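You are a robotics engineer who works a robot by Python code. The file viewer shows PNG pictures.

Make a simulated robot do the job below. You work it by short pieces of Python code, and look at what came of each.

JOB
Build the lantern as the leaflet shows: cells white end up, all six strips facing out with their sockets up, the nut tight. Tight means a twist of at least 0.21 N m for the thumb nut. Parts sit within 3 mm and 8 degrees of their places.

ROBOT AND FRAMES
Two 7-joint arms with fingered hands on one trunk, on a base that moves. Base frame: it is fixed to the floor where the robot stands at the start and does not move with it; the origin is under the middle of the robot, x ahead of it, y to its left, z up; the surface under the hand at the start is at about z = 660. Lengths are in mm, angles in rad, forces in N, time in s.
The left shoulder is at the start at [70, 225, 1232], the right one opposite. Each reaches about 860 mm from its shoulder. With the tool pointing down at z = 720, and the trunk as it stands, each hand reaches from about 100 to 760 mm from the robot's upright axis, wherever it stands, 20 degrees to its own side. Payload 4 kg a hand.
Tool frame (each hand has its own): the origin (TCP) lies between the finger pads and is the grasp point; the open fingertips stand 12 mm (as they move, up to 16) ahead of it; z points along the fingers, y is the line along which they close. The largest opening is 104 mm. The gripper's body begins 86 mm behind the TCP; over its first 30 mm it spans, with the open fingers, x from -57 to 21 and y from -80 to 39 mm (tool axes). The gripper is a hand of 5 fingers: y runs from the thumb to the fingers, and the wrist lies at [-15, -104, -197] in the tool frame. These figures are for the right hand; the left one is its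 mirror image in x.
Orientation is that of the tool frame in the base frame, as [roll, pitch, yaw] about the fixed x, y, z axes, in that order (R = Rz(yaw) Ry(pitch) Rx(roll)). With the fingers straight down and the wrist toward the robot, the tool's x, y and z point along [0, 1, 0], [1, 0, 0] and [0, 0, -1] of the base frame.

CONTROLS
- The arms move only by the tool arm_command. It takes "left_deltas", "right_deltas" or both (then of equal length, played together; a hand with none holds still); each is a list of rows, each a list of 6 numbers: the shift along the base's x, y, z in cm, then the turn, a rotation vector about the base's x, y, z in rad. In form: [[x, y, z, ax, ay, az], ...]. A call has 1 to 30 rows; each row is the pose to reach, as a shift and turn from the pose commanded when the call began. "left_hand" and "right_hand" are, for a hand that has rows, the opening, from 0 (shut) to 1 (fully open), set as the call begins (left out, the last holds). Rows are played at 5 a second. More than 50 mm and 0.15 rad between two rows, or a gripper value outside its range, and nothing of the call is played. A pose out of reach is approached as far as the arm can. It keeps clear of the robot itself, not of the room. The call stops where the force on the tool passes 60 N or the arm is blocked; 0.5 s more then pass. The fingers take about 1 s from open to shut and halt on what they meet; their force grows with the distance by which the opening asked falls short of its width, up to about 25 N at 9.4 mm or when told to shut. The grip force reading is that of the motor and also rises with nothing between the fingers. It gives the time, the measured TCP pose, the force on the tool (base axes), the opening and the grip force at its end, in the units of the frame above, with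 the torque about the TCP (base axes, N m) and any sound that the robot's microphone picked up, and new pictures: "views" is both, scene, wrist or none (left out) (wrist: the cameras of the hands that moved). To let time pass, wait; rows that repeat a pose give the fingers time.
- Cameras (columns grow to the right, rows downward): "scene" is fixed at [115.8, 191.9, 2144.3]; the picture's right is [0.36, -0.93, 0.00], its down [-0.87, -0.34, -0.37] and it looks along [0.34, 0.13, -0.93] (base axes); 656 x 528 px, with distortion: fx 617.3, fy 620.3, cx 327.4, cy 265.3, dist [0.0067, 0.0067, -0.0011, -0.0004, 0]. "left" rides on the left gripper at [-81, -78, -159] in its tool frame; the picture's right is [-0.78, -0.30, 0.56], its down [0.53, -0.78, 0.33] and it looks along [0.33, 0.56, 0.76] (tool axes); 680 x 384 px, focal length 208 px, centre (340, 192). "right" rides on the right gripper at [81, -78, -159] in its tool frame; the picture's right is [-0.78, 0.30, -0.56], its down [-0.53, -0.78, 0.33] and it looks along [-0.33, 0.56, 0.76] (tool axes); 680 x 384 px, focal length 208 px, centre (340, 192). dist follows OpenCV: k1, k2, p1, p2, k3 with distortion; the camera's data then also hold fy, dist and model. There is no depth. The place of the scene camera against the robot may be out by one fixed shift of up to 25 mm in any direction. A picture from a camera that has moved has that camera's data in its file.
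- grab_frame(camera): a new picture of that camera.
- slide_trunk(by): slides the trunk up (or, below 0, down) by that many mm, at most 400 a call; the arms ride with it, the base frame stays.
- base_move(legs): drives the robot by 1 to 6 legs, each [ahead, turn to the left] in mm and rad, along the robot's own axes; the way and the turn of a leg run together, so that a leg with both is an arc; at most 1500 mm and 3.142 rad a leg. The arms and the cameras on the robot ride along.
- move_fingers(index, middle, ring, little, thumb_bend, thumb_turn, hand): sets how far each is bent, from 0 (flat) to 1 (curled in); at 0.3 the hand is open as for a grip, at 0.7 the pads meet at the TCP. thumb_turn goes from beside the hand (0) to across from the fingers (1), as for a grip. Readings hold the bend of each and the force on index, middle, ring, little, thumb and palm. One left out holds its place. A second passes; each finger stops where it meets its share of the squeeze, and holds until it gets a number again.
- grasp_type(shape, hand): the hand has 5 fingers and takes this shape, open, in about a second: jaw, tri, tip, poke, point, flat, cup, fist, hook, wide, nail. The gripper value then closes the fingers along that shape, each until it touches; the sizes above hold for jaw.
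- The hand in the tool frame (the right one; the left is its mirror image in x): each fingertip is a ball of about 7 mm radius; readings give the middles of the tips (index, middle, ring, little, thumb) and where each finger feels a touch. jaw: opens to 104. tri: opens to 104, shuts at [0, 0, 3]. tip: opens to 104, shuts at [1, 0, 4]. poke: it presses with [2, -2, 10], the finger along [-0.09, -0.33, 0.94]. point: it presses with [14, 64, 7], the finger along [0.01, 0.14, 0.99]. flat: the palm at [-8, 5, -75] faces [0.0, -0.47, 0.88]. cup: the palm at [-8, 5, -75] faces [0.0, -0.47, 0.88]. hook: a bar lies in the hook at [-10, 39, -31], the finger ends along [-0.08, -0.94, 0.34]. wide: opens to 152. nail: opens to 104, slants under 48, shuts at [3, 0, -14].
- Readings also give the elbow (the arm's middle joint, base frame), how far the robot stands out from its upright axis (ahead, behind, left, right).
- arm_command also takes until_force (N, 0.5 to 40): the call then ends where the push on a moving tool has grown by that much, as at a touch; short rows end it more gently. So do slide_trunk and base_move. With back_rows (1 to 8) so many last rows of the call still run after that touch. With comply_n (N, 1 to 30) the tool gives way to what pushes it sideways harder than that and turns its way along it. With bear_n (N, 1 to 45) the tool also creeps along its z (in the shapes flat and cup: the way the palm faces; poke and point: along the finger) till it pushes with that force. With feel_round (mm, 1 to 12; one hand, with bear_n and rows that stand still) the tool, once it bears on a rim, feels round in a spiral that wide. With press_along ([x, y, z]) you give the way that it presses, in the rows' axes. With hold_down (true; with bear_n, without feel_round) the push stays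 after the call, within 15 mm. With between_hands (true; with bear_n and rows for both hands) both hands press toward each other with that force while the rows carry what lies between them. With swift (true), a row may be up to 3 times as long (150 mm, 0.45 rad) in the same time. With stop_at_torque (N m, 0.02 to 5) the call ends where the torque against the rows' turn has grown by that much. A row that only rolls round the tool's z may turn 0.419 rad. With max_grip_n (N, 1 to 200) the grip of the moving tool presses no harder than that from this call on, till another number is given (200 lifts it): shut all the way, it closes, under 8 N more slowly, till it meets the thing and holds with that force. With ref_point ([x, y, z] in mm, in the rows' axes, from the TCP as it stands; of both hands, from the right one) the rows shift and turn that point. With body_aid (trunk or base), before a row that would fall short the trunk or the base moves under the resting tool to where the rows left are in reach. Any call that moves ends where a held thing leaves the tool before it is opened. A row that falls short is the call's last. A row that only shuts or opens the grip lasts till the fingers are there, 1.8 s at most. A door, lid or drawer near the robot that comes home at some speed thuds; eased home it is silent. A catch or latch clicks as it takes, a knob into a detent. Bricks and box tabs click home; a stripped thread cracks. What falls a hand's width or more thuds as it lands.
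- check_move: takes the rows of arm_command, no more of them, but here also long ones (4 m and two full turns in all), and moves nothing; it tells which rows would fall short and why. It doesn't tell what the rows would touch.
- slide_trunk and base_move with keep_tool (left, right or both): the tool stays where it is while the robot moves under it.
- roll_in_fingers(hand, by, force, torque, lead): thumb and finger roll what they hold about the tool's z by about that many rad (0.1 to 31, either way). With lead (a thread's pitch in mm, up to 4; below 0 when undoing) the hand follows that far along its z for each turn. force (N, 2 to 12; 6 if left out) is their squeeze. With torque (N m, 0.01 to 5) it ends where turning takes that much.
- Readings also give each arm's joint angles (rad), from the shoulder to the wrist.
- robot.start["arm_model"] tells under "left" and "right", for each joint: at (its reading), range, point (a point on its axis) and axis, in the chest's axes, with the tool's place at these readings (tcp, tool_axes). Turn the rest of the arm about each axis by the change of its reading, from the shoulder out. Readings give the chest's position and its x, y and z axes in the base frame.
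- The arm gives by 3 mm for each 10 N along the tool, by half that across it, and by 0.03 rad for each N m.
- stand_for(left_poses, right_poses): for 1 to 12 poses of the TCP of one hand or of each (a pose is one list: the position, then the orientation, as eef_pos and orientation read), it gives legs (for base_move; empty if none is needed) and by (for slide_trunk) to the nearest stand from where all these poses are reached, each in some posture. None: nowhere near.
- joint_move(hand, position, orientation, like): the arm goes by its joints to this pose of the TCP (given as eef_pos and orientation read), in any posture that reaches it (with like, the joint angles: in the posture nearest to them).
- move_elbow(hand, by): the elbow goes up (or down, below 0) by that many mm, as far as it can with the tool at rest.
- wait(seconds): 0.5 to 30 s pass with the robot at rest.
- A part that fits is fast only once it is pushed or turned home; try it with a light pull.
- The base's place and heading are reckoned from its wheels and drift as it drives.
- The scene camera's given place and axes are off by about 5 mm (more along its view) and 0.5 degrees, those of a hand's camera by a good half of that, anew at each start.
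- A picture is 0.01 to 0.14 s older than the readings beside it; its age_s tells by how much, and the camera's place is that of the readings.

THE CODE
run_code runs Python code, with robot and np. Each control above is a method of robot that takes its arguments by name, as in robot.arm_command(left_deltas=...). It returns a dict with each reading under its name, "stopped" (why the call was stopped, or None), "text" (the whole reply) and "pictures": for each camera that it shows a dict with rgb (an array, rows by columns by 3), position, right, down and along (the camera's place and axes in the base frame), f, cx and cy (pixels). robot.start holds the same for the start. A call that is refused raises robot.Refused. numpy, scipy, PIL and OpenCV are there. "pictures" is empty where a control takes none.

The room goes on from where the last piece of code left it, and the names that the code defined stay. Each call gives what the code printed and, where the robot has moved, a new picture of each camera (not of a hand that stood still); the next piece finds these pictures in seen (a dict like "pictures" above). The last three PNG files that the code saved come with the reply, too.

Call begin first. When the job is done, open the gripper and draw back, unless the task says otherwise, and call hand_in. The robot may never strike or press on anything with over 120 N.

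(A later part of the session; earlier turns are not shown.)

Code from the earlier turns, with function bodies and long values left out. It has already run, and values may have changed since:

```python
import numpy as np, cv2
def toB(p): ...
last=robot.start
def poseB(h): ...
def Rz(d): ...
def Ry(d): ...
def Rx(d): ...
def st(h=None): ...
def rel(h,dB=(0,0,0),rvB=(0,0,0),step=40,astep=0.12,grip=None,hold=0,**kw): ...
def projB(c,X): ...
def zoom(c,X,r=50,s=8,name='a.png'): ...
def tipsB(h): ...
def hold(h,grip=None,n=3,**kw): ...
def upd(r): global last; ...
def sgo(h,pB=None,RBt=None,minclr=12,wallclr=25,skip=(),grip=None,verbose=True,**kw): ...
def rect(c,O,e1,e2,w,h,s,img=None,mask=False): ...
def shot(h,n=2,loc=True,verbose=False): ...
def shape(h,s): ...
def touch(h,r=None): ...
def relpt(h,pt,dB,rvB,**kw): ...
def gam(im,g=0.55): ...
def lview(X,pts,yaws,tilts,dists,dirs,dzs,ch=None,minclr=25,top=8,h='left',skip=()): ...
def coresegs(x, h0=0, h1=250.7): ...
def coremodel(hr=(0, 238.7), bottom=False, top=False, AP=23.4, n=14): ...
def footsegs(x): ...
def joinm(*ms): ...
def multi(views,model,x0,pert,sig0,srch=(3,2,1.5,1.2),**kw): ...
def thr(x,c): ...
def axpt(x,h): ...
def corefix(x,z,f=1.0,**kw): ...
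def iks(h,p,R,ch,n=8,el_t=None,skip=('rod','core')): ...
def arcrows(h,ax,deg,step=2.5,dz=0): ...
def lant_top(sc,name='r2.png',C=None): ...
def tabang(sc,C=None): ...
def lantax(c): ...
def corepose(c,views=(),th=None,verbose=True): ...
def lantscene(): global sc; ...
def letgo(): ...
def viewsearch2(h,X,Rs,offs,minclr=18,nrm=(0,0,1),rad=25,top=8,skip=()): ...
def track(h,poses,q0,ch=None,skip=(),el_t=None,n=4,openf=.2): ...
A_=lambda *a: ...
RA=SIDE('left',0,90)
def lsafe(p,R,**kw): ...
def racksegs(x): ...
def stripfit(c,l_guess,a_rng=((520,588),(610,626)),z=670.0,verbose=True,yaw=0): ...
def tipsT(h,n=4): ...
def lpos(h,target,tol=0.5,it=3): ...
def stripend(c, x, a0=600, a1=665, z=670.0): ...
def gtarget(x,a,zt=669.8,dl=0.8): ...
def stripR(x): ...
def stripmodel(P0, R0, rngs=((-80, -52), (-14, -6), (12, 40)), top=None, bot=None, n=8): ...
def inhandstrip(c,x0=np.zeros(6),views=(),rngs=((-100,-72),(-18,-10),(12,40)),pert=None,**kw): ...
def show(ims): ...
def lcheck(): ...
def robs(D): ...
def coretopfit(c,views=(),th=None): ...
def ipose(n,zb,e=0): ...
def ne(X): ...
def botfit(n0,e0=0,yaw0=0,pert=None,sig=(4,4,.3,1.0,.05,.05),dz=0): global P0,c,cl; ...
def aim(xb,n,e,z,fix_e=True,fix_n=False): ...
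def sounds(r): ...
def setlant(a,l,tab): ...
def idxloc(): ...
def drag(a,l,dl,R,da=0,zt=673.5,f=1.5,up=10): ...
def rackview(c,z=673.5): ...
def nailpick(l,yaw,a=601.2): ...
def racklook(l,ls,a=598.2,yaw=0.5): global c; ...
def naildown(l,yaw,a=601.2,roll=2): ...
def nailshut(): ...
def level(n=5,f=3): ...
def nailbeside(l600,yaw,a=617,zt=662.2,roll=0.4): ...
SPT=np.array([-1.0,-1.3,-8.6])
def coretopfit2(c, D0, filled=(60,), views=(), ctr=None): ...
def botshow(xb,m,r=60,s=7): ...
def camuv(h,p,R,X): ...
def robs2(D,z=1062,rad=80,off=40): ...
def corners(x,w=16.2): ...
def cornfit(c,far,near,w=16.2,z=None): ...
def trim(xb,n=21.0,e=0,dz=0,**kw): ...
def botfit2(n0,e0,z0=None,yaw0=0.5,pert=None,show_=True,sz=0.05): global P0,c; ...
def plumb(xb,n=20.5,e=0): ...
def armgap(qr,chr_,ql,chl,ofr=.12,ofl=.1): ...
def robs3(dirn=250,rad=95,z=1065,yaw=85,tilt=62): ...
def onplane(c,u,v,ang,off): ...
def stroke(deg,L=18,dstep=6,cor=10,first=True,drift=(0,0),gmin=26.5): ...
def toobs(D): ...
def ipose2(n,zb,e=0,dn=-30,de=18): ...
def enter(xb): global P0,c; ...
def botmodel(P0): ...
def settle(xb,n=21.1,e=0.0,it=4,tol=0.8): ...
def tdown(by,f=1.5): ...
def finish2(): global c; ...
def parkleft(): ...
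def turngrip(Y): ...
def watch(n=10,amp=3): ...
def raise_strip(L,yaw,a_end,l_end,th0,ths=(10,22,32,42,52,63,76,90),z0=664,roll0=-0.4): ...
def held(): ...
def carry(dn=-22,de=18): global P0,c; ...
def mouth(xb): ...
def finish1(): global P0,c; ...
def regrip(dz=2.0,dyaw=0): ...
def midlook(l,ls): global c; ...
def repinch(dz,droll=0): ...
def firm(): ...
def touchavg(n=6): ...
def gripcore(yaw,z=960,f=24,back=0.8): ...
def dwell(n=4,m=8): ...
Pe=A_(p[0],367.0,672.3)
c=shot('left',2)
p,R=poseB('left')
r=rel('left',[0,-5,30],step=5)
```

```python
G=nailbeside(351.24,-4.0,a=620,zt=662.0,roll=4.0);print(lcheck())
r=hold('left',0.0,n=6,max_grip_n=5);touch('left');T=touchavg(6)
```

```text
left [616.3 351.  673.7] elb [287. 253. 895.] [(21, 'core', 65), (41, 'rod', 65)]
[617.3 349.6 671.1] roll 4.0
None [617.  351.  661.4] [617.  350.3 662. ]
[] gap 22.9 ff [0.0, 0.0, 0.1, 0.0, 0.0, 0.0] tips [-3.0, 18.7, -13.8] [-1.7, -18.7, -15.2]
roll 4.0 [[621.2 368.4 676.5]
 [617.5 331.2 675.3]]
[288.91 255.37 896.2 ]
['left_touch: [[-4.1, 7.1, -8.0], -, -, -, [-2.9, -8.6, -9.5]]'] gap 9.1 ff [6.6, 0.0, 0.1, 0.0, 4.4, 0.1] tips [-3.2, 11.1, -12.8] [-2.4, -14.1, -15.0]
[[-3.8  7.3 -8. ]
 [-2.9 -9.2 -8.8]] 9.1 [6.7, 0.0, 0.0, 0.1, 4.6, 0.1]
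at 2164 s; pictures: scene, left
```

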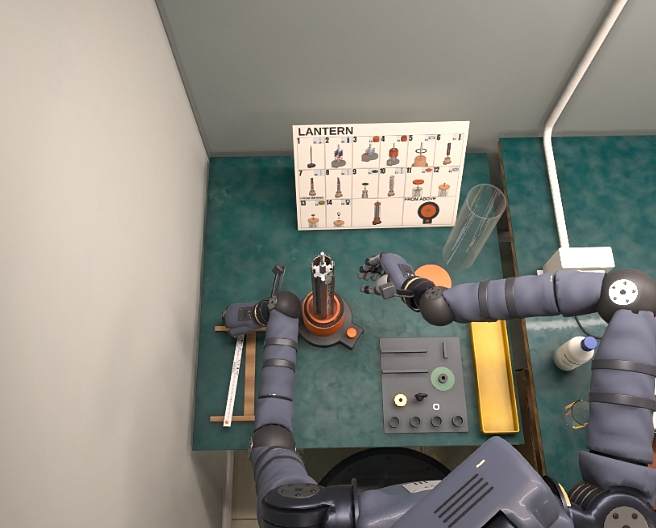

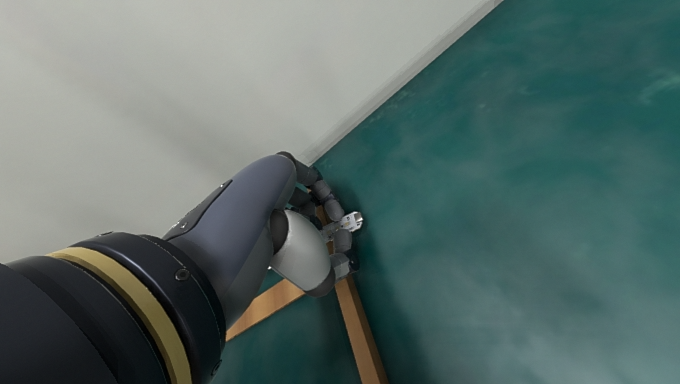

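```python
hold('left',0.2,n=4,max_grip_n=5);p,R=poseB('left')
relpt('left',p+R@SPT,[0,0,-1.3],np.radians([0,0,0]),hold=2);touch('left');print(poseB('left')[0].round(1))
r=hold('left',0.0,n=6,max_grip_n=5);touch('left');T=touchavg(6)
c=shot('left',2);show([gam(rect(c,A_(680,450,673.5),A_(0,-1,0),A_(-1,0,0),220,360,2.2))])
```

```text
[] gap 21.1 ff [0.0, 0.0, 0.1, 0.0, 0.0, 0.0] tips [-1.6, 17.3, -13.1] [-3.0, -18.4, -14.9]
[616.8 349.5 659.9]
['left_touch: [[-2.9, 7.2, -11.5], -, -, -, [-2.8, -9.4, -14.2]]'] gap 10.9 ff [4.7, 0.0, 0.1, 0.0, 4.6, 0.0] tips [-3.6, 12.5, -13.2] [-2.3, -14.8, -16.2]
[[ -3.    6.7 -13.1]
 [ -3.1  -9.1 -14.1]] 10.9 [4.6, 0.0, 0.1, 0.0, 4.7, 0.0]
at 2172 s; pictures: scene, p6.png
```

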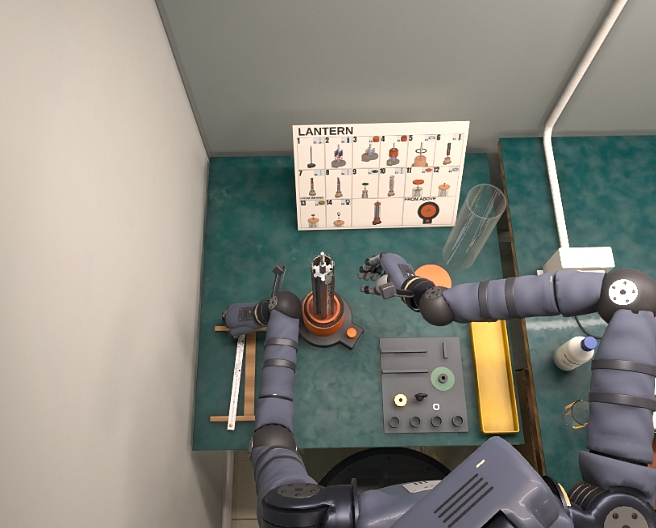

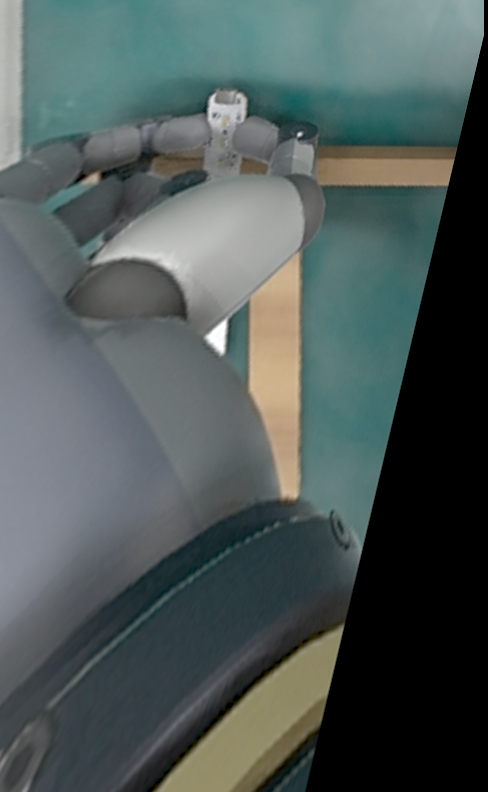

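```python
for k in range(4):
    r=rel('left',[0,0,1.5],step=0.8,hold=2);print(poseB('left')[0].round(1),r['left_finger_force']);touchavg(3)
c=shot('scene',1);show([gam(rect(c,A_(680,450,673.5),A_(0,-1,0),A_(-1,0,0),220,360,2.2))])
```

```text
[616.  350.9 662. ] 5.0
[[-3.7  6.6 -8.8]
 [-2.7 -9.1 -9.7]] 8.5 [6.9, 0.0, 0.0, 0.0, 3.2, 0.0]
[617.1 349.7 662.5] 4.6
[[-2.2  7.2 -8.8]
 [-3.  -8.2 -8.8]] 7.7 [10.8, 0.0, 0.1, 0.0, 4.0, 0.0]
[616.1 349.5 664.4] 5.2
[[-2.   7.1 -8.8]
 [-3.2 -8.  -8.8]] 7.7 [10.9, 0.1, 0.1, 0.1, 4.0, 0.1]
[616.9 348.7 665.6] 5.0
[[-1.7  6.9 -9.2]
 [-3.1 -8.4 -8.8]] 7.7 [10.8, 0.1, 0.0, 0.0, 4.0, 0.1]
at 2182 s; pictures: scene, left, p0.png
```

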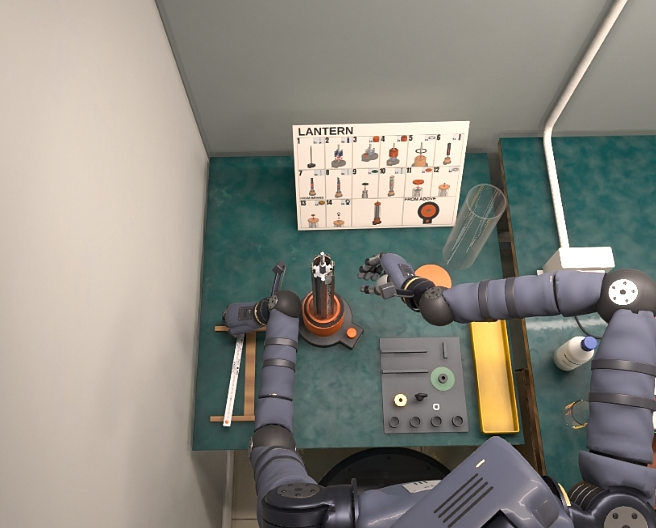

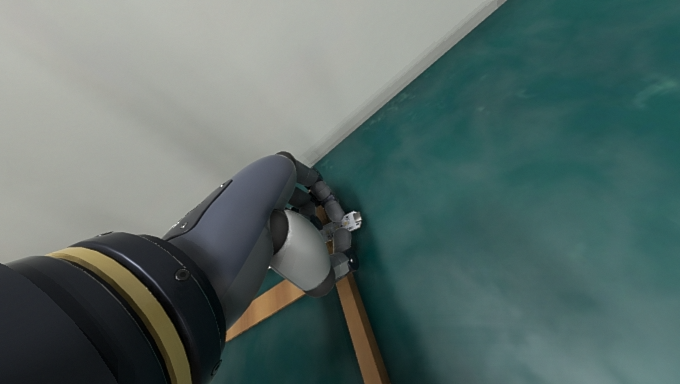

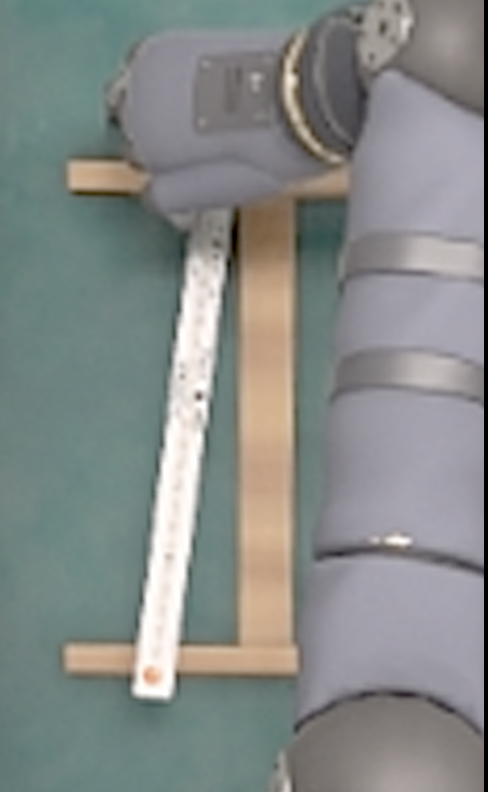

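```python
p,R=poseB('left');P0=p+R@SPT
r=relpt('left',P0,[0,0,1],np.radians([-3.5,-10,0]),astep=0.04,until_force=2,hold=1);touch('left');held()
p,R=poseB('left');P0=p+R@SPT
r=relpt('left',P0,[24,10,0],np.radians([0,0,4]),step=5,astep=0.03,until_force=2,hold=1);touch('left');held();print(lcheck())
c=shot('scene',1);show([gam(rect(c,A_(680,450,673.5),A_(0,-1,0),A_(-1,0,0),220,360,2.2))]);st('left')
```

```text
['left_touch: [[-3.4, 7.1, -8.8], -, -, -, [-3.3, -8.6, -8.8]]'] gap 7.7 ff [10.2, 0.0, 0.0, 0.0, 4.0, 0.0] tips [-4.2, 10.6, -13.7] [-2.7, -12.9, -16.4]
  >> stopped in row 6 (left hand): the force on the tool changed by as much as was asked; the commanded pose now lies on the row's line, as far along as the tool got
['left_touch: [[-2.7, 6.9, -8.6], -, -, -, [-1.1, -7.5, -9.4]]'] gap 7.7 ff [15.7, 0.0, 0.0, 0.0, 4.0, 0.0] tips [-4.2, 10.6, -13.7] [-2.2, -13.0, -15.9]
[277.95 258.16 890.2 ]
left B [635.82 357.8  666.6 ] z [0.17, 0.02, -0.985] y [0.004, 1.0, 0.021] F [ 0.89 -0.47  0.6 ] T [-0.03, -0.02, 0.02] gap 7.7 gf 4.7 ff [15.7, 0.0, 0.0, 0.0, 4.0, 0.0] elb [277.95 258.16 890.2 ] q [0.33, 0.21, -0.12, 1.21, -0.44, -1.42, 1.74]
at 2185 s; pictures: scene, left, p1.png
```

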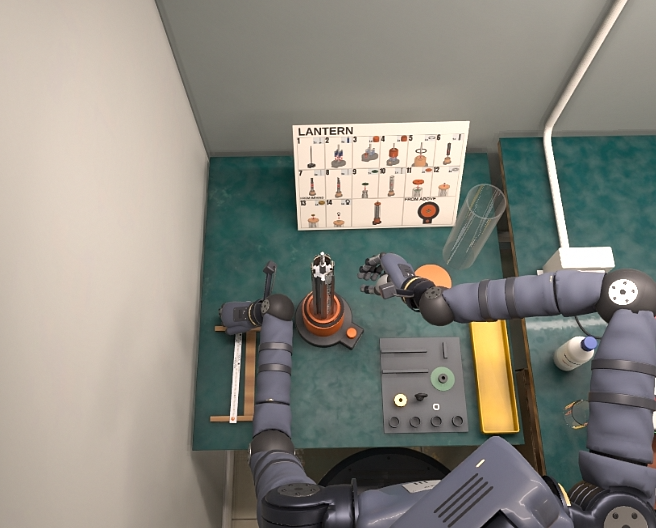

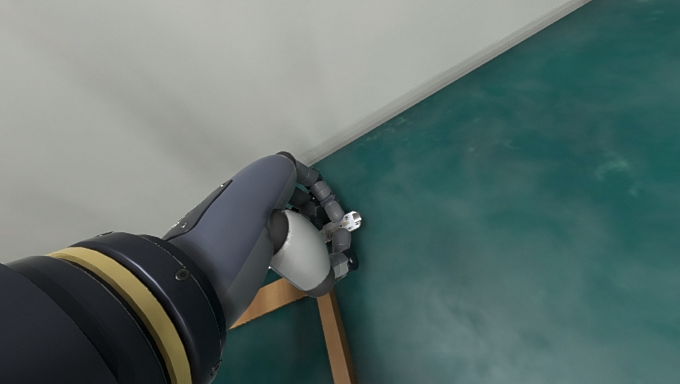

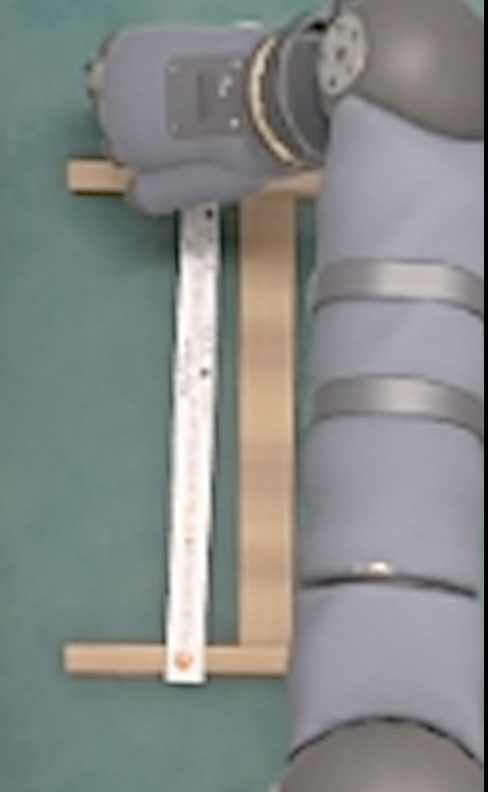

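```python
r=rel('left',[0,0,-2],step=1,until_force=1.5,hold=1);print(r['stopped'])
r=hold('left',0.22,n=4,max_grip_n=5);sounds(r);touch('left')
r=rel('left',[0,0,22],step=8,until_force=3);print(r['stopped'])
o=racklook(372,[(360,-2)],a=612,yaw=0);print(o)
```

```text
None
['left_touch: [[-0.5, 17.1, -9.1], -, -, -, -]'] gap 23.7 ff [11.5, 0.0, 0.1, 0.1, 0.0, 0.0] tips [-2.7, 19.2, -13.4] [-2.9, -19.2, -15.1]
None
left [612.6 370.6 690.4] elb [290. 263. 897.] [(38, 'wall', 2), (47, 'core', 65)]
strip [358.32  -2.04  16.8 ] score 4
[array([358.32,  -2.04,  16.8 ])]
at 2190 s; pictures: scene, left, p2.png
```

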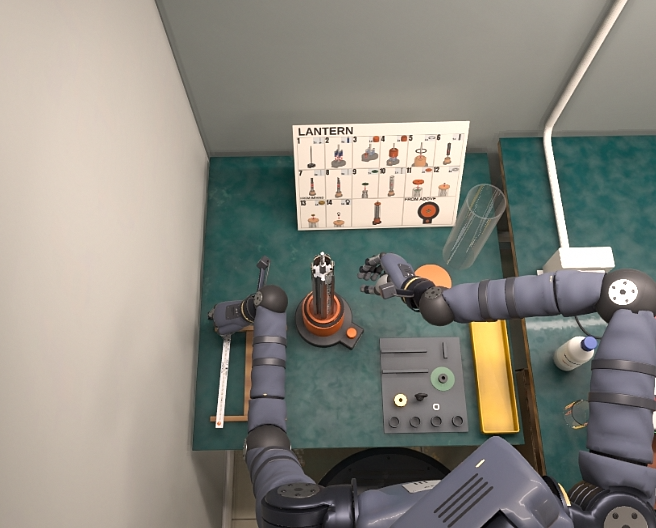

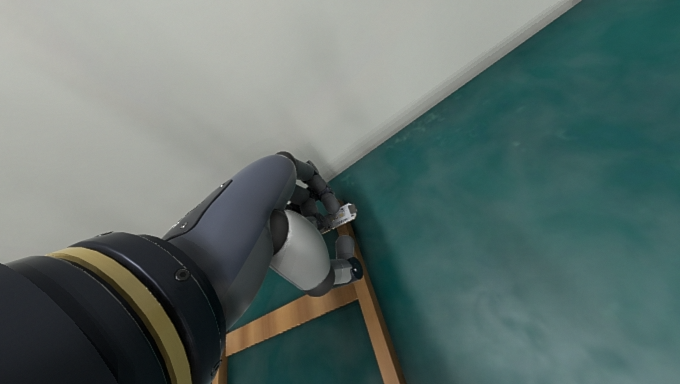

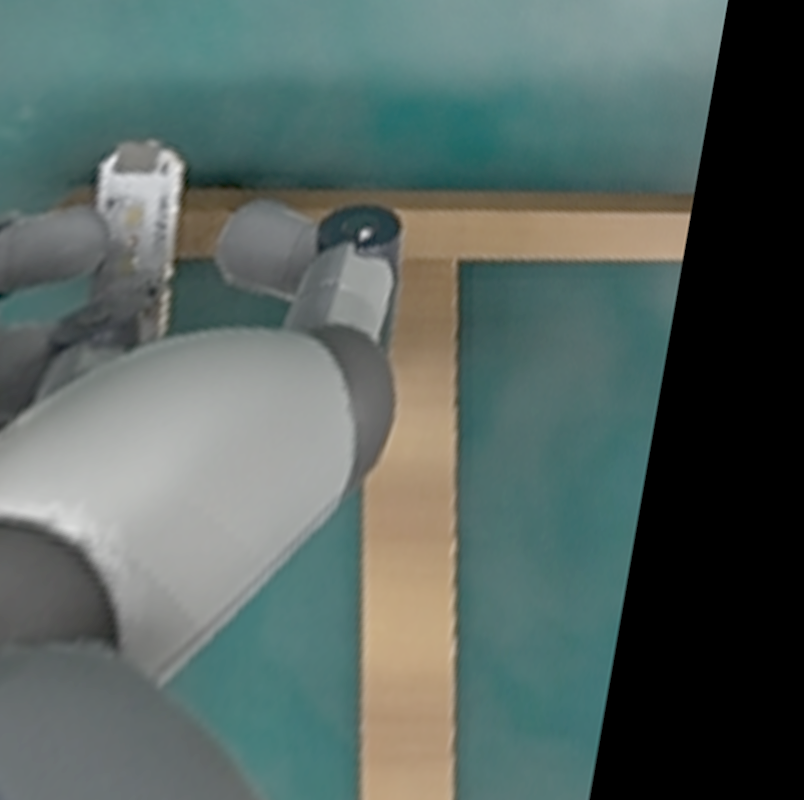

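```python
touch('left');st('left')
c=shot('left',3);sc=shot('scene',2);cr=shot('right',2)
p,R=poseB('left')
show([gam(zoom(c,p+R@A_(0,10,-9),r=40,s=10,name=None)),gam(rect(sc,A_(680,450,673.5),A_(0,-1,0),A_(-1,0,0),220,360,2.2))])
print(projB(cr,np.array([[612,380,700.],[350,395,675.]])))
```

```text
['left_touch: [[0.2, 17.2, -9.4], -, -, -, -]'] gap 23.3 ff [11.4, 0.0, 0.0, 0.1, 0.0, 0.1] tips [-2.7, 19.2, -13.4] [-2.9, -19.2, -15.1]
left B [612.56 370.64 690.4 ] z [0.001, 0.031, -1.0] y [0.001, 1.0, 0.031] F [-0.08 -0.18 -0.7 ] T [-0.02, -0.0, 0.01] gap 23.3 gf 0.1 ff [11.4, 0.0, 0.0, 0.1, 0.0, 0.1] elb [290.17 263.4  897.2 ] q [0.36, 0.24, -0.11, 1.24, -0.42, -1.6, 1.58]
[[187.42 240.92]
 [ 63.46 407.27]]
at 2190 s; pictures: p3.png
```

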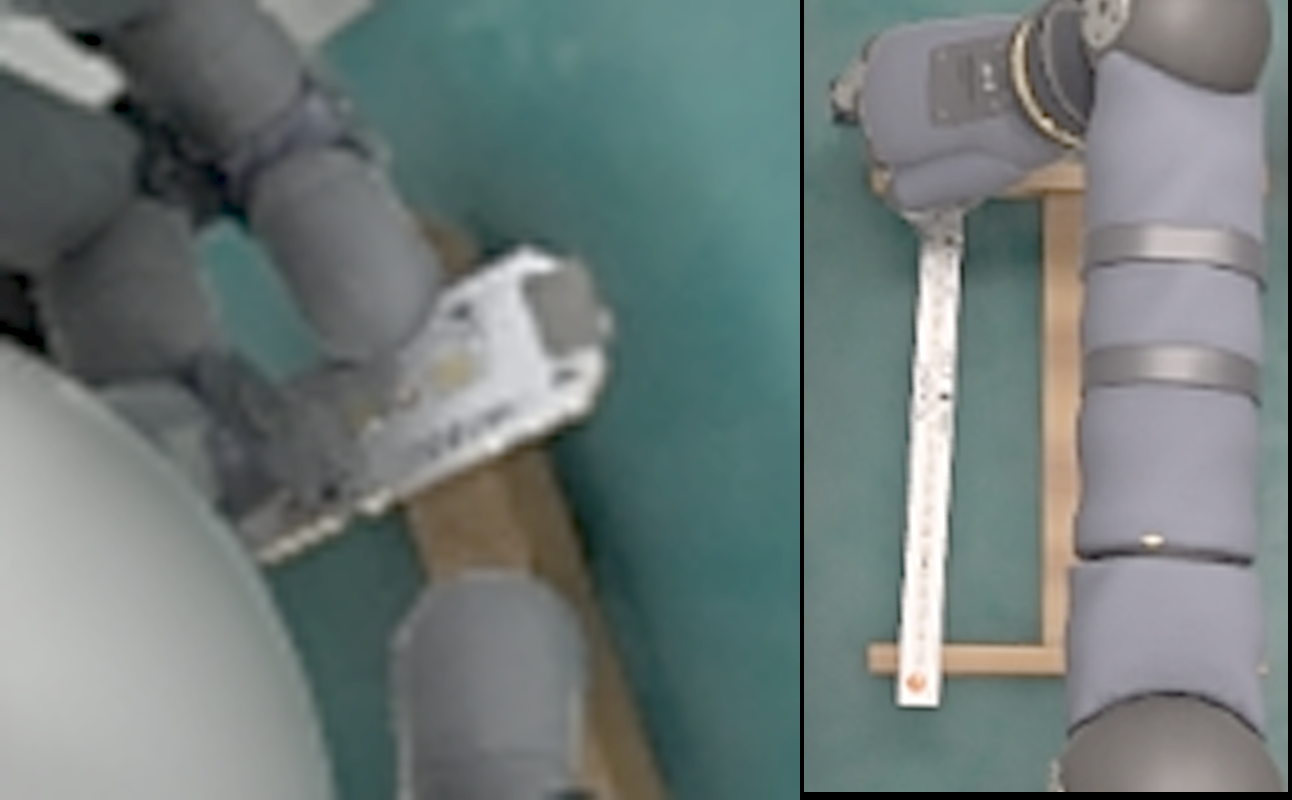

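```python
R1=Rz(1)@Rx(3)@RA
r=sgo('left',A_(582.5,360,680),R1,skip=('strips','table'),minclr=5,wallclr=5,step=6,astep=0.04,until_force=3);touch('left');print(lcheck())
lpos('left',A_(582.5,360,678),tol=0.6);print(tipsB('left')[[0,4]].round(1))
c=shot('left',2);show([gam(zoom(c,poseB('left')[0]+[10,8,5],r=50,s=8,name=None))])
```

```text
left [581.6 360.7 677.8] elb [257. 260. 886.] [(42, 'core', 65), (48, 'wall', 2)]
['left_touch: [[0.0, 16.9, -9.1], -, -, -, -]'] gap 23.0 ff [10.8, 0.0, 0.1, 0.0, 0.1, 0.0] tips [-2.7, 19.2, -13.4] [-1.9, -19.9, -14.9]
[257.1  260.05 886.  ]
[[585.2 378.  692.9]
 [585.4 338.9 692.1]]
at 2194 s; pictures: scene, left, p4.png
```

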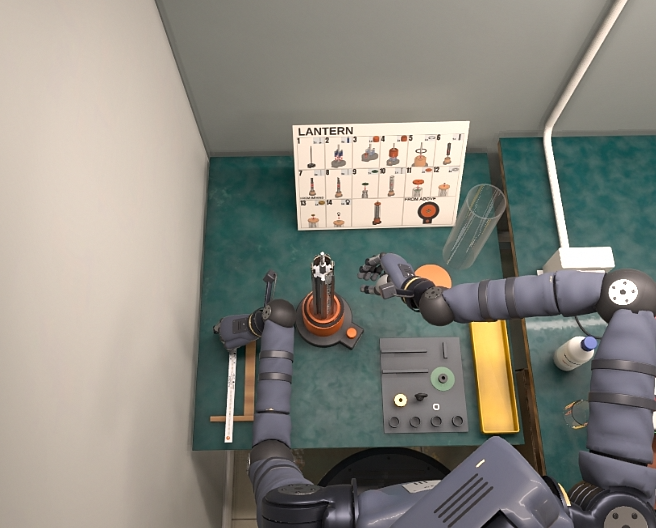

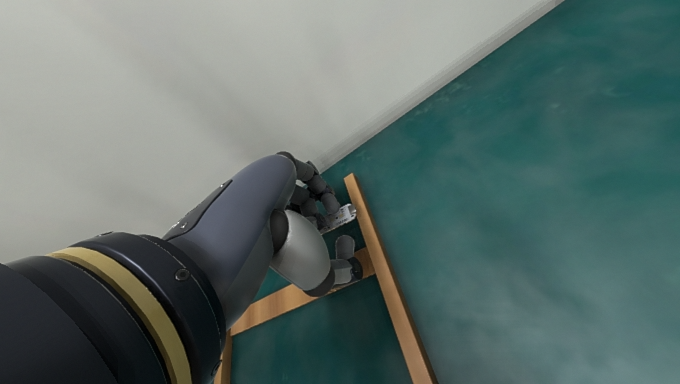

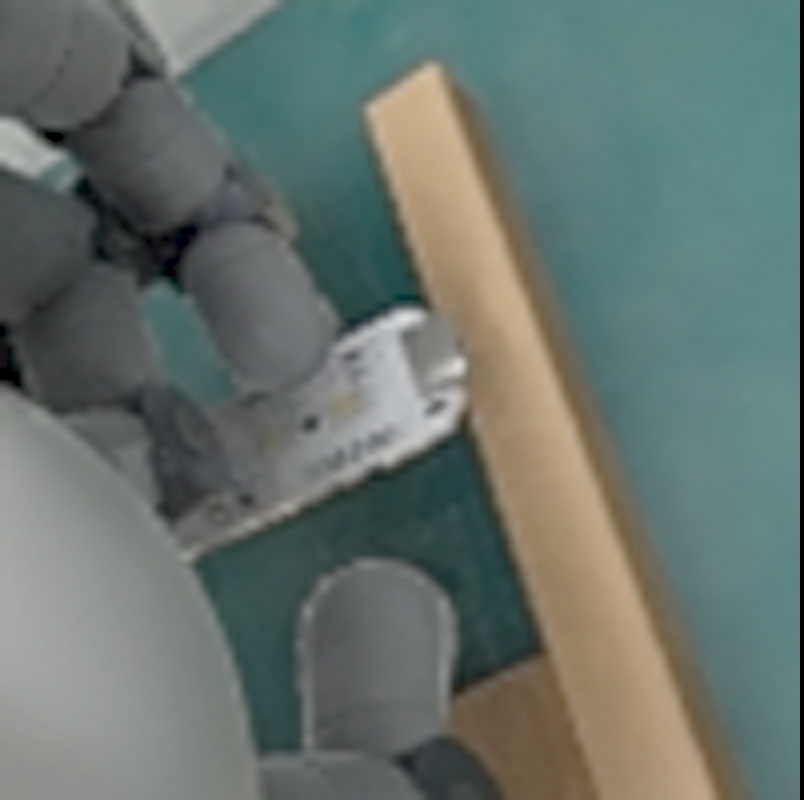

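```python
r=rel('left',[0.5,4,-8],step=2,until_force=2,hold=1);print(r['stopped'],poseB('left')[0].round(1));touch('left')
def tailpx():
    sc=shot('scene',1);return gam(rect(sc,A_(440,420,673.5),A_(0,-1,0),A_(-1,0,0),90,150,3))
ims=[tailpx()]
for k in range(4):
    r=rel('left',[0,0,-1.5],step=0.75,until_force=4,hold=2);print(r['stopped'],poseB('left')[0].round(1),toB(r['left_ft_force']).round(1));touch('left');ims.append(tailpx())
    if r['stopped']:break
c=shot('left',2);show(ims)
```

```text
None [583.2 363.2 670.7]
['left_touch: [[-0.4, 17.1, -8.8], -, -, -, -]'] gap 23.1 ff [9.8, 0.1, 0.0, 0.0, 0.0, 0.1] tips [-2.7, 19.2, -13.4] [-1.9, -19.9, -14.9]
None [582.5 364.7 669.7] [-0.3  0.3 -0.2]
['left_touch: [[-0.5, 17.8, -9.0], -, -, -, -]'] gap 23.1 ff [9.8, 0.0, 0.0, 0.0, 0.0, 0.1] tips [-2.7, 19.2, -13.4] [-1.9, -19.9, -14.9]
None [582.4 365.5 669.8] [ 0.2 -0.1  0.3]
['left_touch: [[0.1, 17.4, -8.5], -, -, -, -]'] gap 23.1 ff [9.8, 0.0, 0.0, 0.0, 0.0, 0.0] tips [-2.7, 19.2, -13.4] [-1.9, -19.9, -14.9]
None [583.1 364.6 666.6] [0.4 0.4 0.6]
['left_touch: [[-0.5, 17.2, -8.9], -, -, -, -]'] gap 23.2 ff [9.8, 0.0, 0.0, 0.0, 0.0, 0.0] tips [-2.7, 19.2, -13.4] [-1.9, -19.9, -14.9]
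None [583.5 365.5 664.7] [0.3 0.5 1.7]
['left_touch: [[-0.6, 16.9, -9.2], -, -, -, -]'] gap 23.2 ff [17.9, 0.1, 0.1, 0.0, 0.1, 0.0] tips [-2.7, 19.2, -13.4] [-1.9, -19.9, -14.9]
at 2200 s; pictures: scene, left, p5.png
```

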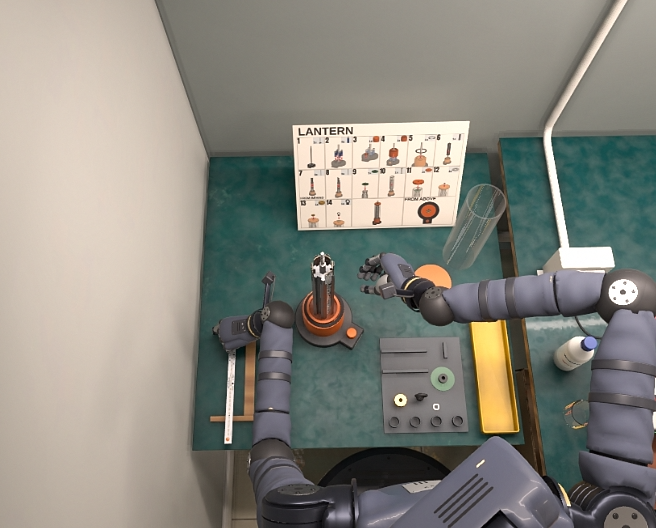

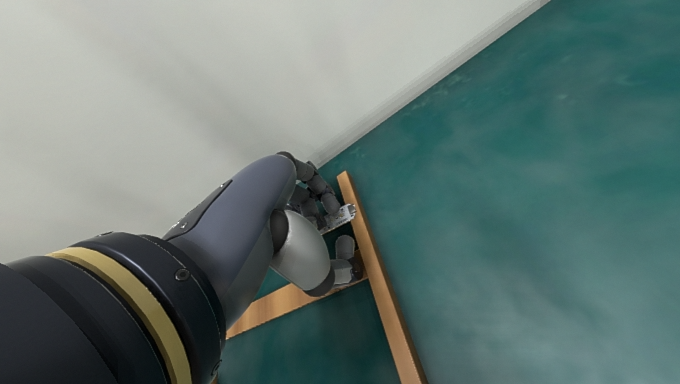

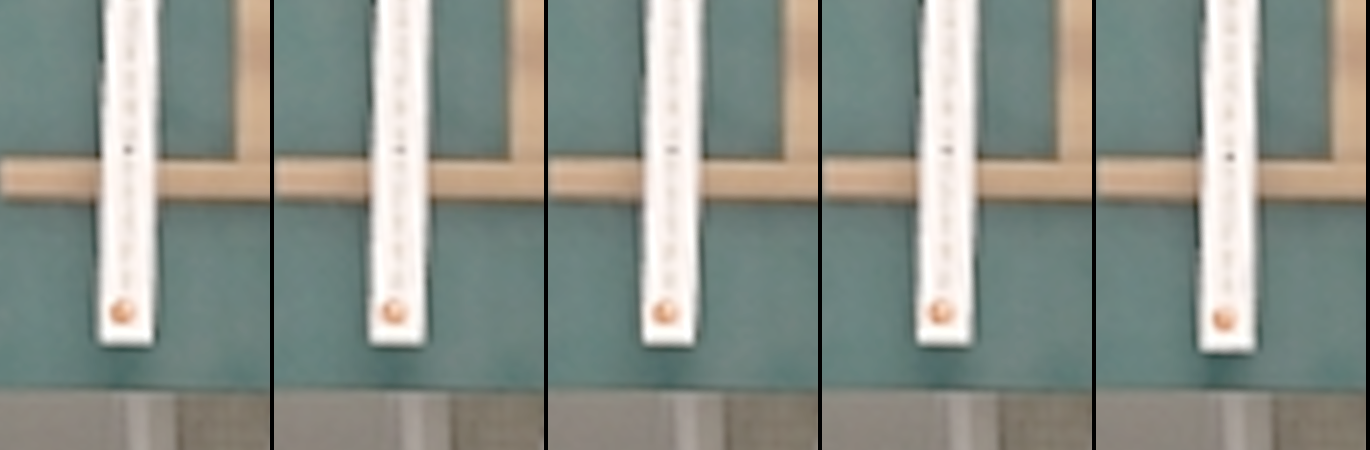

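```python
ims=[tailpx()]
for k in range(3):
    r=rel('left',[0,0,-0.8],step=0.8,until_force=4,hold=2);print(r['stopped'],poseB('left')[0].round(1),toB(r['left_ft_force']).round(1));touch('left');ims.append(tailpx())
    if r['stopped'] or toB(r['left_ft_force'])[2]>3.5 or poseB('left')[0][2]<663.3:break
show(ims)
```

```text
None [582.8 364.5 664.3] [-0.1  0.9  1.8]
['left_touch: [[-0.5, 17.1, -9.0], -, -, -, -]'] gap 23.5 ff [23.0, 0.0, 0.1, 0.1, 0.0, 0.0] tips [-2.7, 19.2, -13.4] [-1.9, -19.9, -14.9]
None [582.8 364.5 664.2] [0.2 0.3 1.6]
['left_touch: [[0.5, 17.3, -9.3], -, -, -, -]'] gap 23.0 ff [27.2, 0.1, 0.0, 0.0, 0.0, 0.1] tips [-2.7, 19.2, -13.4] [-1.9, -19.9, -14.9]
None [582.5 365.1 663.4] [0.6 0.6 3. ]
['left_touch: [[0.6, 15.4, -9.1], -, -, -, -]'] gap 22.2 ff [27.3, 0.0, 0.0, 0.0, 0.1, 0.0] tips [-2.1, 17.7, -14.6] [-1.9, -19.9, -14.9]
at 2203 s; pictures: scene, p6.png
```

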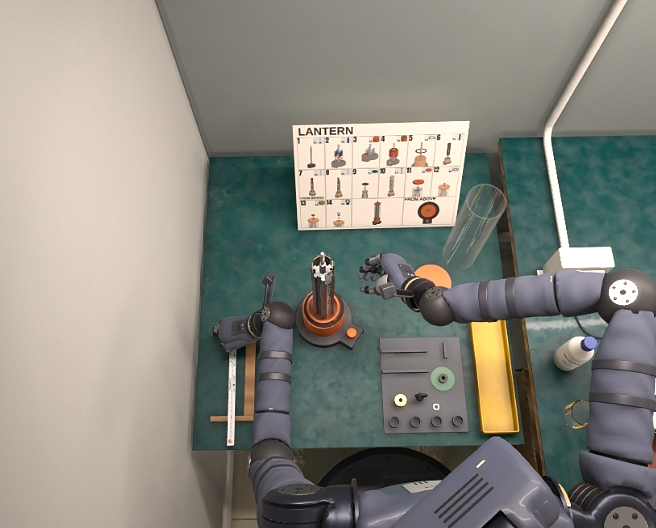

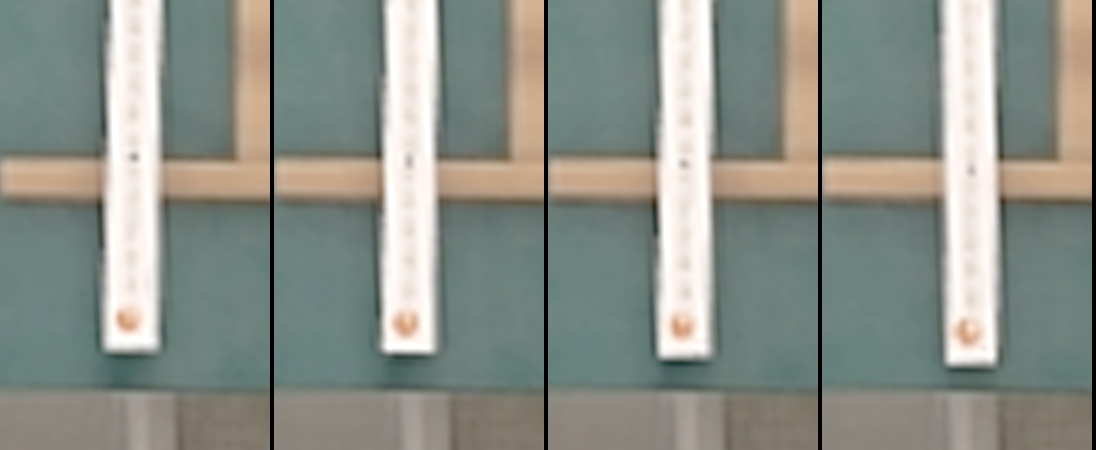

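```python
r=rel('left',[0,0,0.5],step=0.5,hold=2);print(poseB('left')[0].round(1),toB(r['left_ft_force']).round(1));touch('left')
r=hold('left',0.0,n=8,max_grip_n=9);touch('left');print(r['left_finger_force'],toB(r['left_ft_force']).round(1));T=touchavg(6)
c=shot('left',2);show([gam(zoom(c,poseB('left')[0]+[10,0,5],r=50,s=8,name=None)),tailpx()])
```

```text
[582.5 365.  663.4] [-0.3  0.2  3.1]
['left_touch: [[0.6, 17.1, -9.4], -, -, -, -]'] gap 22.3 ff [27.3, 0.0, 0.0, 0.0, 0.1, 0.0] tips [-2.1, 17.7, -14.6] [-1.9, -19.9, -14.9]
['left_touch: [[-2.3, 7.3, -7.8], -, -, -, [-3.2, -9.0, -9.5]]'] gap 6.2 ff [16.4, 0.1, 0.1, 0.1, 9.1, 0.0] tips [-3.9, 9.2, -12.5] [-3.4, -13.6, -15.6]
5.4 [-0.6 -2.1  5. ]
[[ -2.3   7.   -7.8]
 [ -3.1  -8.9 -10. ]] 6.2 [16.2, 0.0, 0.0, 0.1, 9.2, 0.0]
at 2209 s; pictures: scene, left, p0.png
```

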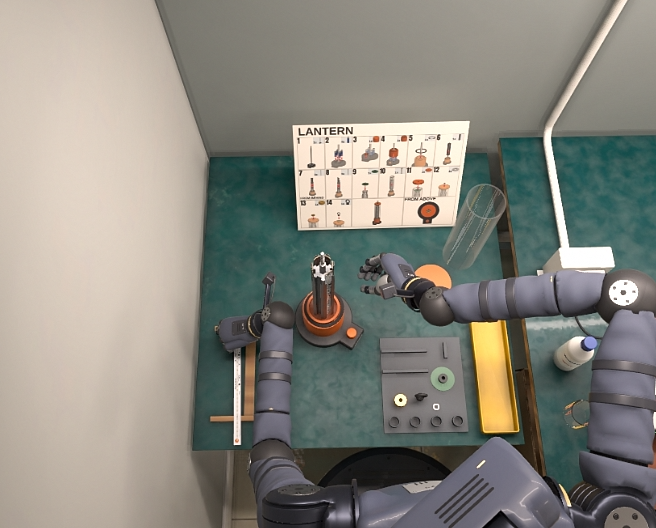

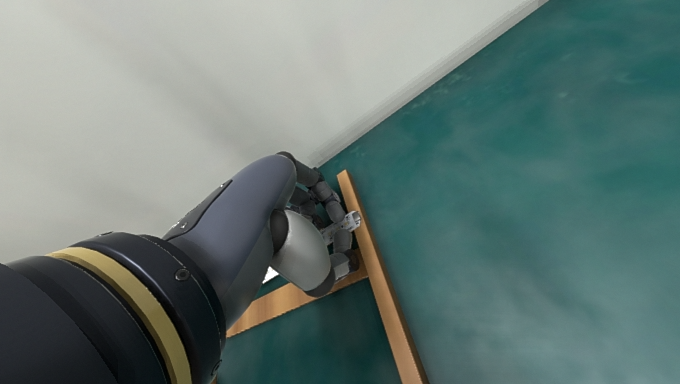

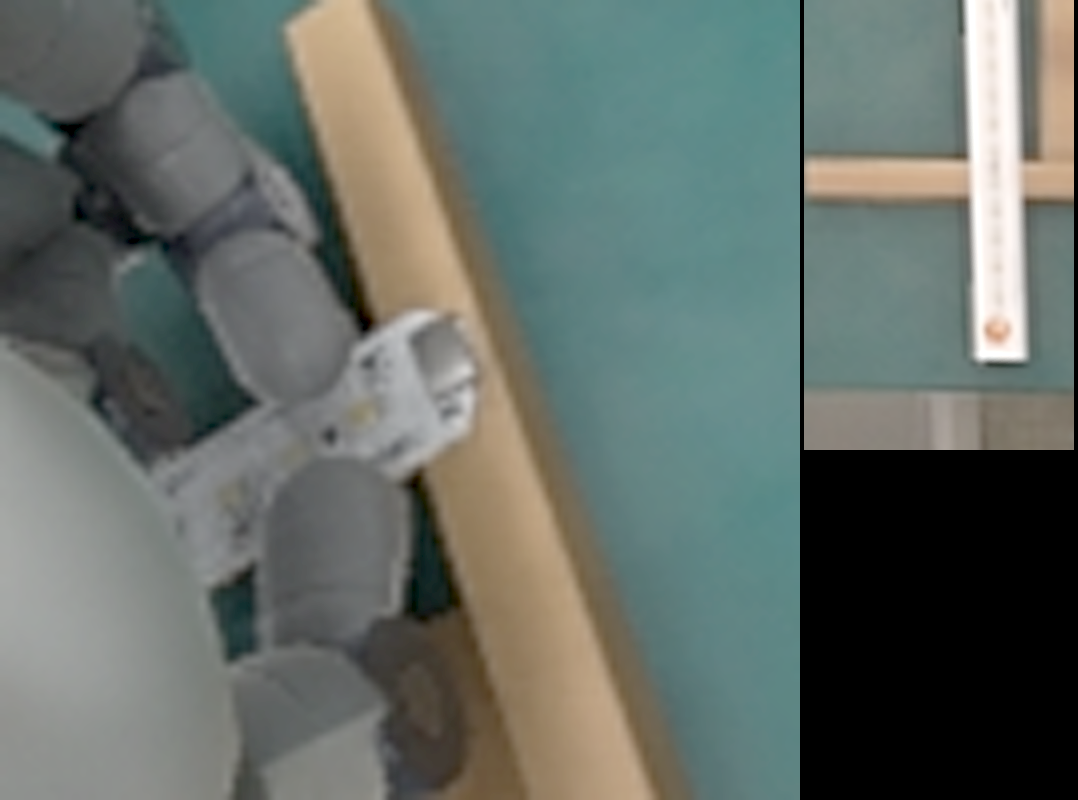

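```python
r=rel('left',[0,0,3],step=1,hold=2);print(poseB('left')[0].round(1),toB(r['left_ft_force']).round(1),r['left_finger_force']);touchavg(5)
r=rel('left',[0,0,4],step=2,hold=2);print(poseB('left')[0].round(1),toB(r['left_ft_force']).round(1),r['left_finger_force']);touchavg(5)
ims=[tailpx()]
for k in range(3):
    for by in(25,-25):r=upd(robot.slide_trunk(by=float(by),keep_tool='right',until_force=15));print(r['stopped'],r['left_finger_force'],r['left_finger forces'])
    touchavg(4);held();ims.append(tailpx())
show(ims)
```

```text
[582.4 365.4 664.9] [-0.3 -0.4  0.1] 4.9
[[-2.   6.8 -7.7]
 [-4.1 -8.8 -8.9]] 5.7 [13.3, 0.0, 0.0, 0.0, 7.4, 0.0]
[584.1 365.7 671. ] [ 0.1  0.1 -0.7] 9.4
[[-3.   2.3 -9.3]
 [-3.1  0.9 -9.5]] 0.1 [17.3, 0.0, 0.1, 0.0, 0.0, 0.1]
None 4.6 [17.4, 0.1, 0.0, 0.0, 0.0, 0.0]
None 5.1 [17.4, 0.1, 0.0, 0.1, 0.0, 0.1]
[[-3.2  1.8 -9.2]
 [-3.2  1.8 -9.2]] 0.1 [17.4, 0.1, 0.0, 0.0, 0.1, 0.0]
None 5.2 [17.3, 0.0, 0.0, 0.1, 0.1, 0.0]
None 5.0 [17.4, 0.2, 0.1, 0.0, 0.0, 0.1]
[[-3.2  2.1 -9.3]
 [-3.2  2.1 -9.3]] 0.1 [17.4, 0.1, 0.0, 0.0, 0.1, 0.0]
None 5.2 [17.5, 0.0, 0.0, 0.0, 0.1, 0.0]
None 5.5 [17.5, 0.0, 0.0, 0.0, 0.0, 0.0]
[[-3.1  2.4 -8.9]
 [-3.1  2.4 -8.9]] 0.1 [17.5, 0.1, 0.1, 0.1, 0.0, 0.1]
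at 2235 s; pictures: scene, left, p1.png
```

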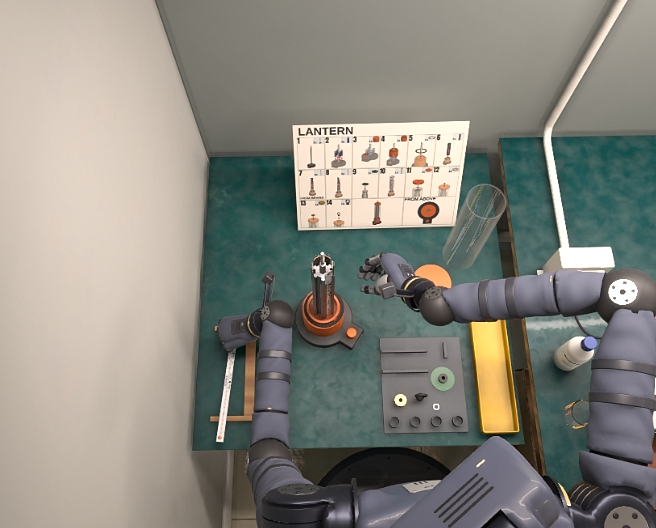

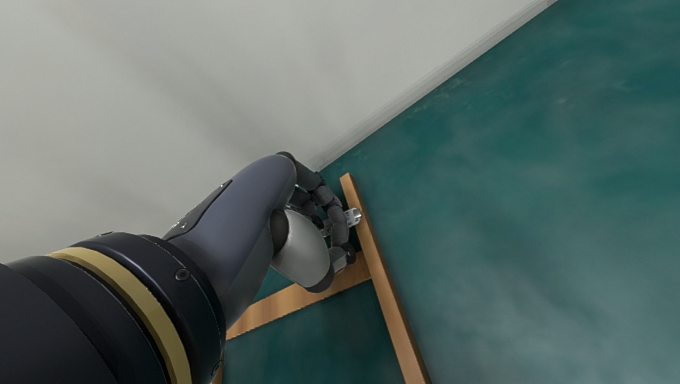

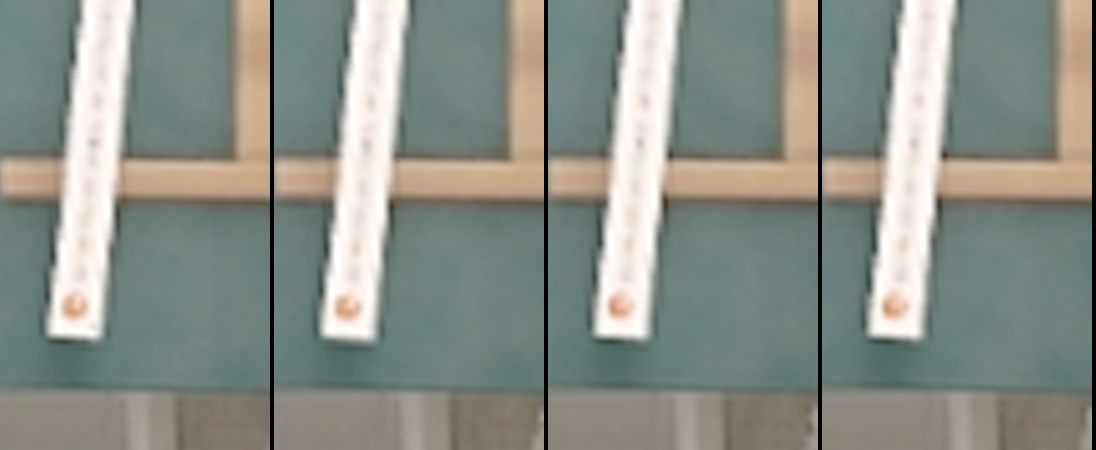

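```python
c=shot('left',3);im0=gam(zoom(c,poseB('left')[0]+[5,0,8],r=40,s=7,name=None))
r=hold('left',0.22,n=5,max_grip_n=5);touch('left');sounds(r)
c=shot('left',3);show([im0,gam(zoom(c,poseB('left')[0]+[5,0,8],r=40,s=7,name=None)),tailpx()])
```

```text
['left_touch: [[-0.3, 18.2, -7.8], -, -, -, -]'] gap 23.6 ff [13.3, 0.0, 0.1, 0.0, 0.1, 0.0] tips [-2.3, 19.2, -13.2] [-3.1, -19.0, -15.3]
at 2237 s; pictures: scene, left, p2.png
```

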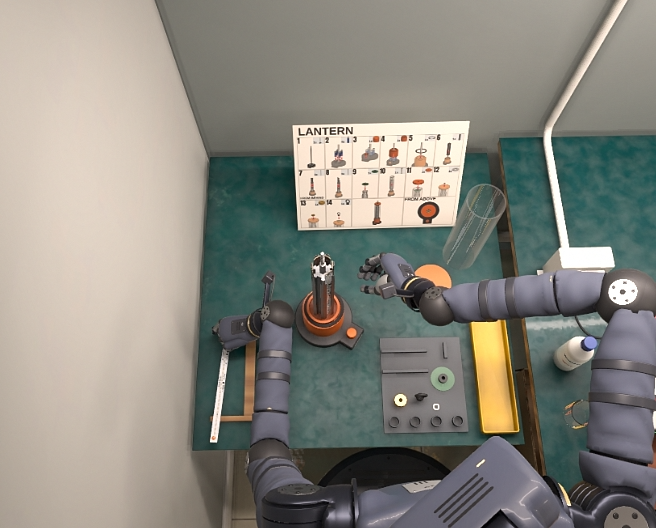

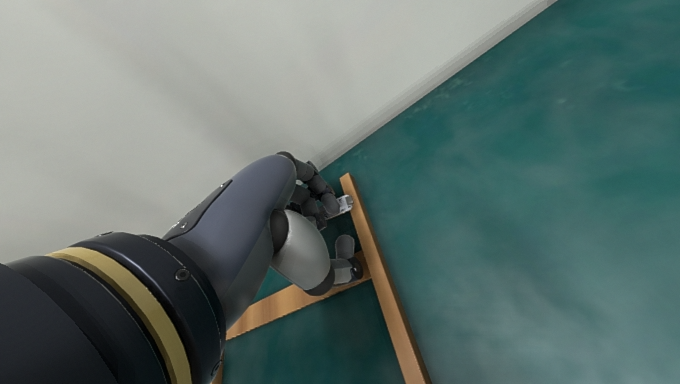

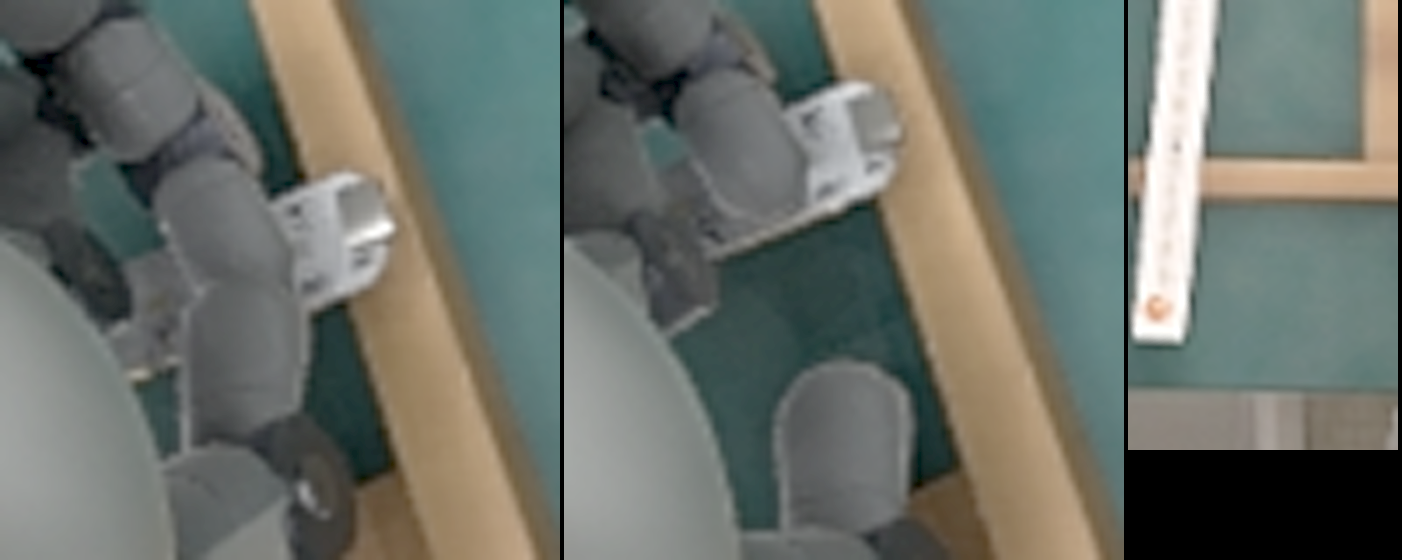

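```python
r=rel('left',[0,-6,24],step=5,hold=1);touch('left');print(last['left_bend'])
r=upd(robot.move_fingers(index=0.62,hand='left'));print(r['stopped'],r['left_bend']);touch('left');print(tipsB('left')[[0,4]].round(1))
c=shot('left',3);show([gam(zoom(c,poseB('left')[0]+[5,8,0],r=45,s=8,name=None)),tailpx()])
```

```text
['left_touch: [[0.0, 18.2, -8.0], -, -, -, -]'] gap 22.4 ff [13.2, 0.0, 0.0, 0.1, 0.0, 0.0] tips [-3.2, 19.2, -12.3] [-3.1, -19.0, -15.3]
[0.71, 0.93, 0.95, 0.96, 0.5, 1.0]
None [0.72, 0.93, 0.95, 0.96, 0.5, 1.0]
['left_touch: [[-4.1, 15.1, -5.1], -, -, -, -]'] gap 19.7 ff [13.0, 0.1, 0.1, 0.0, 0.0, 0.1] tips [-5.5, 14.6, -9.9] [-3.1, -19.0, -15.3]
[[587.3 372.3 703.3]
 [585.8 338.4 706.7]]
at 2240 s; pictures: scene, left, p3.png
```

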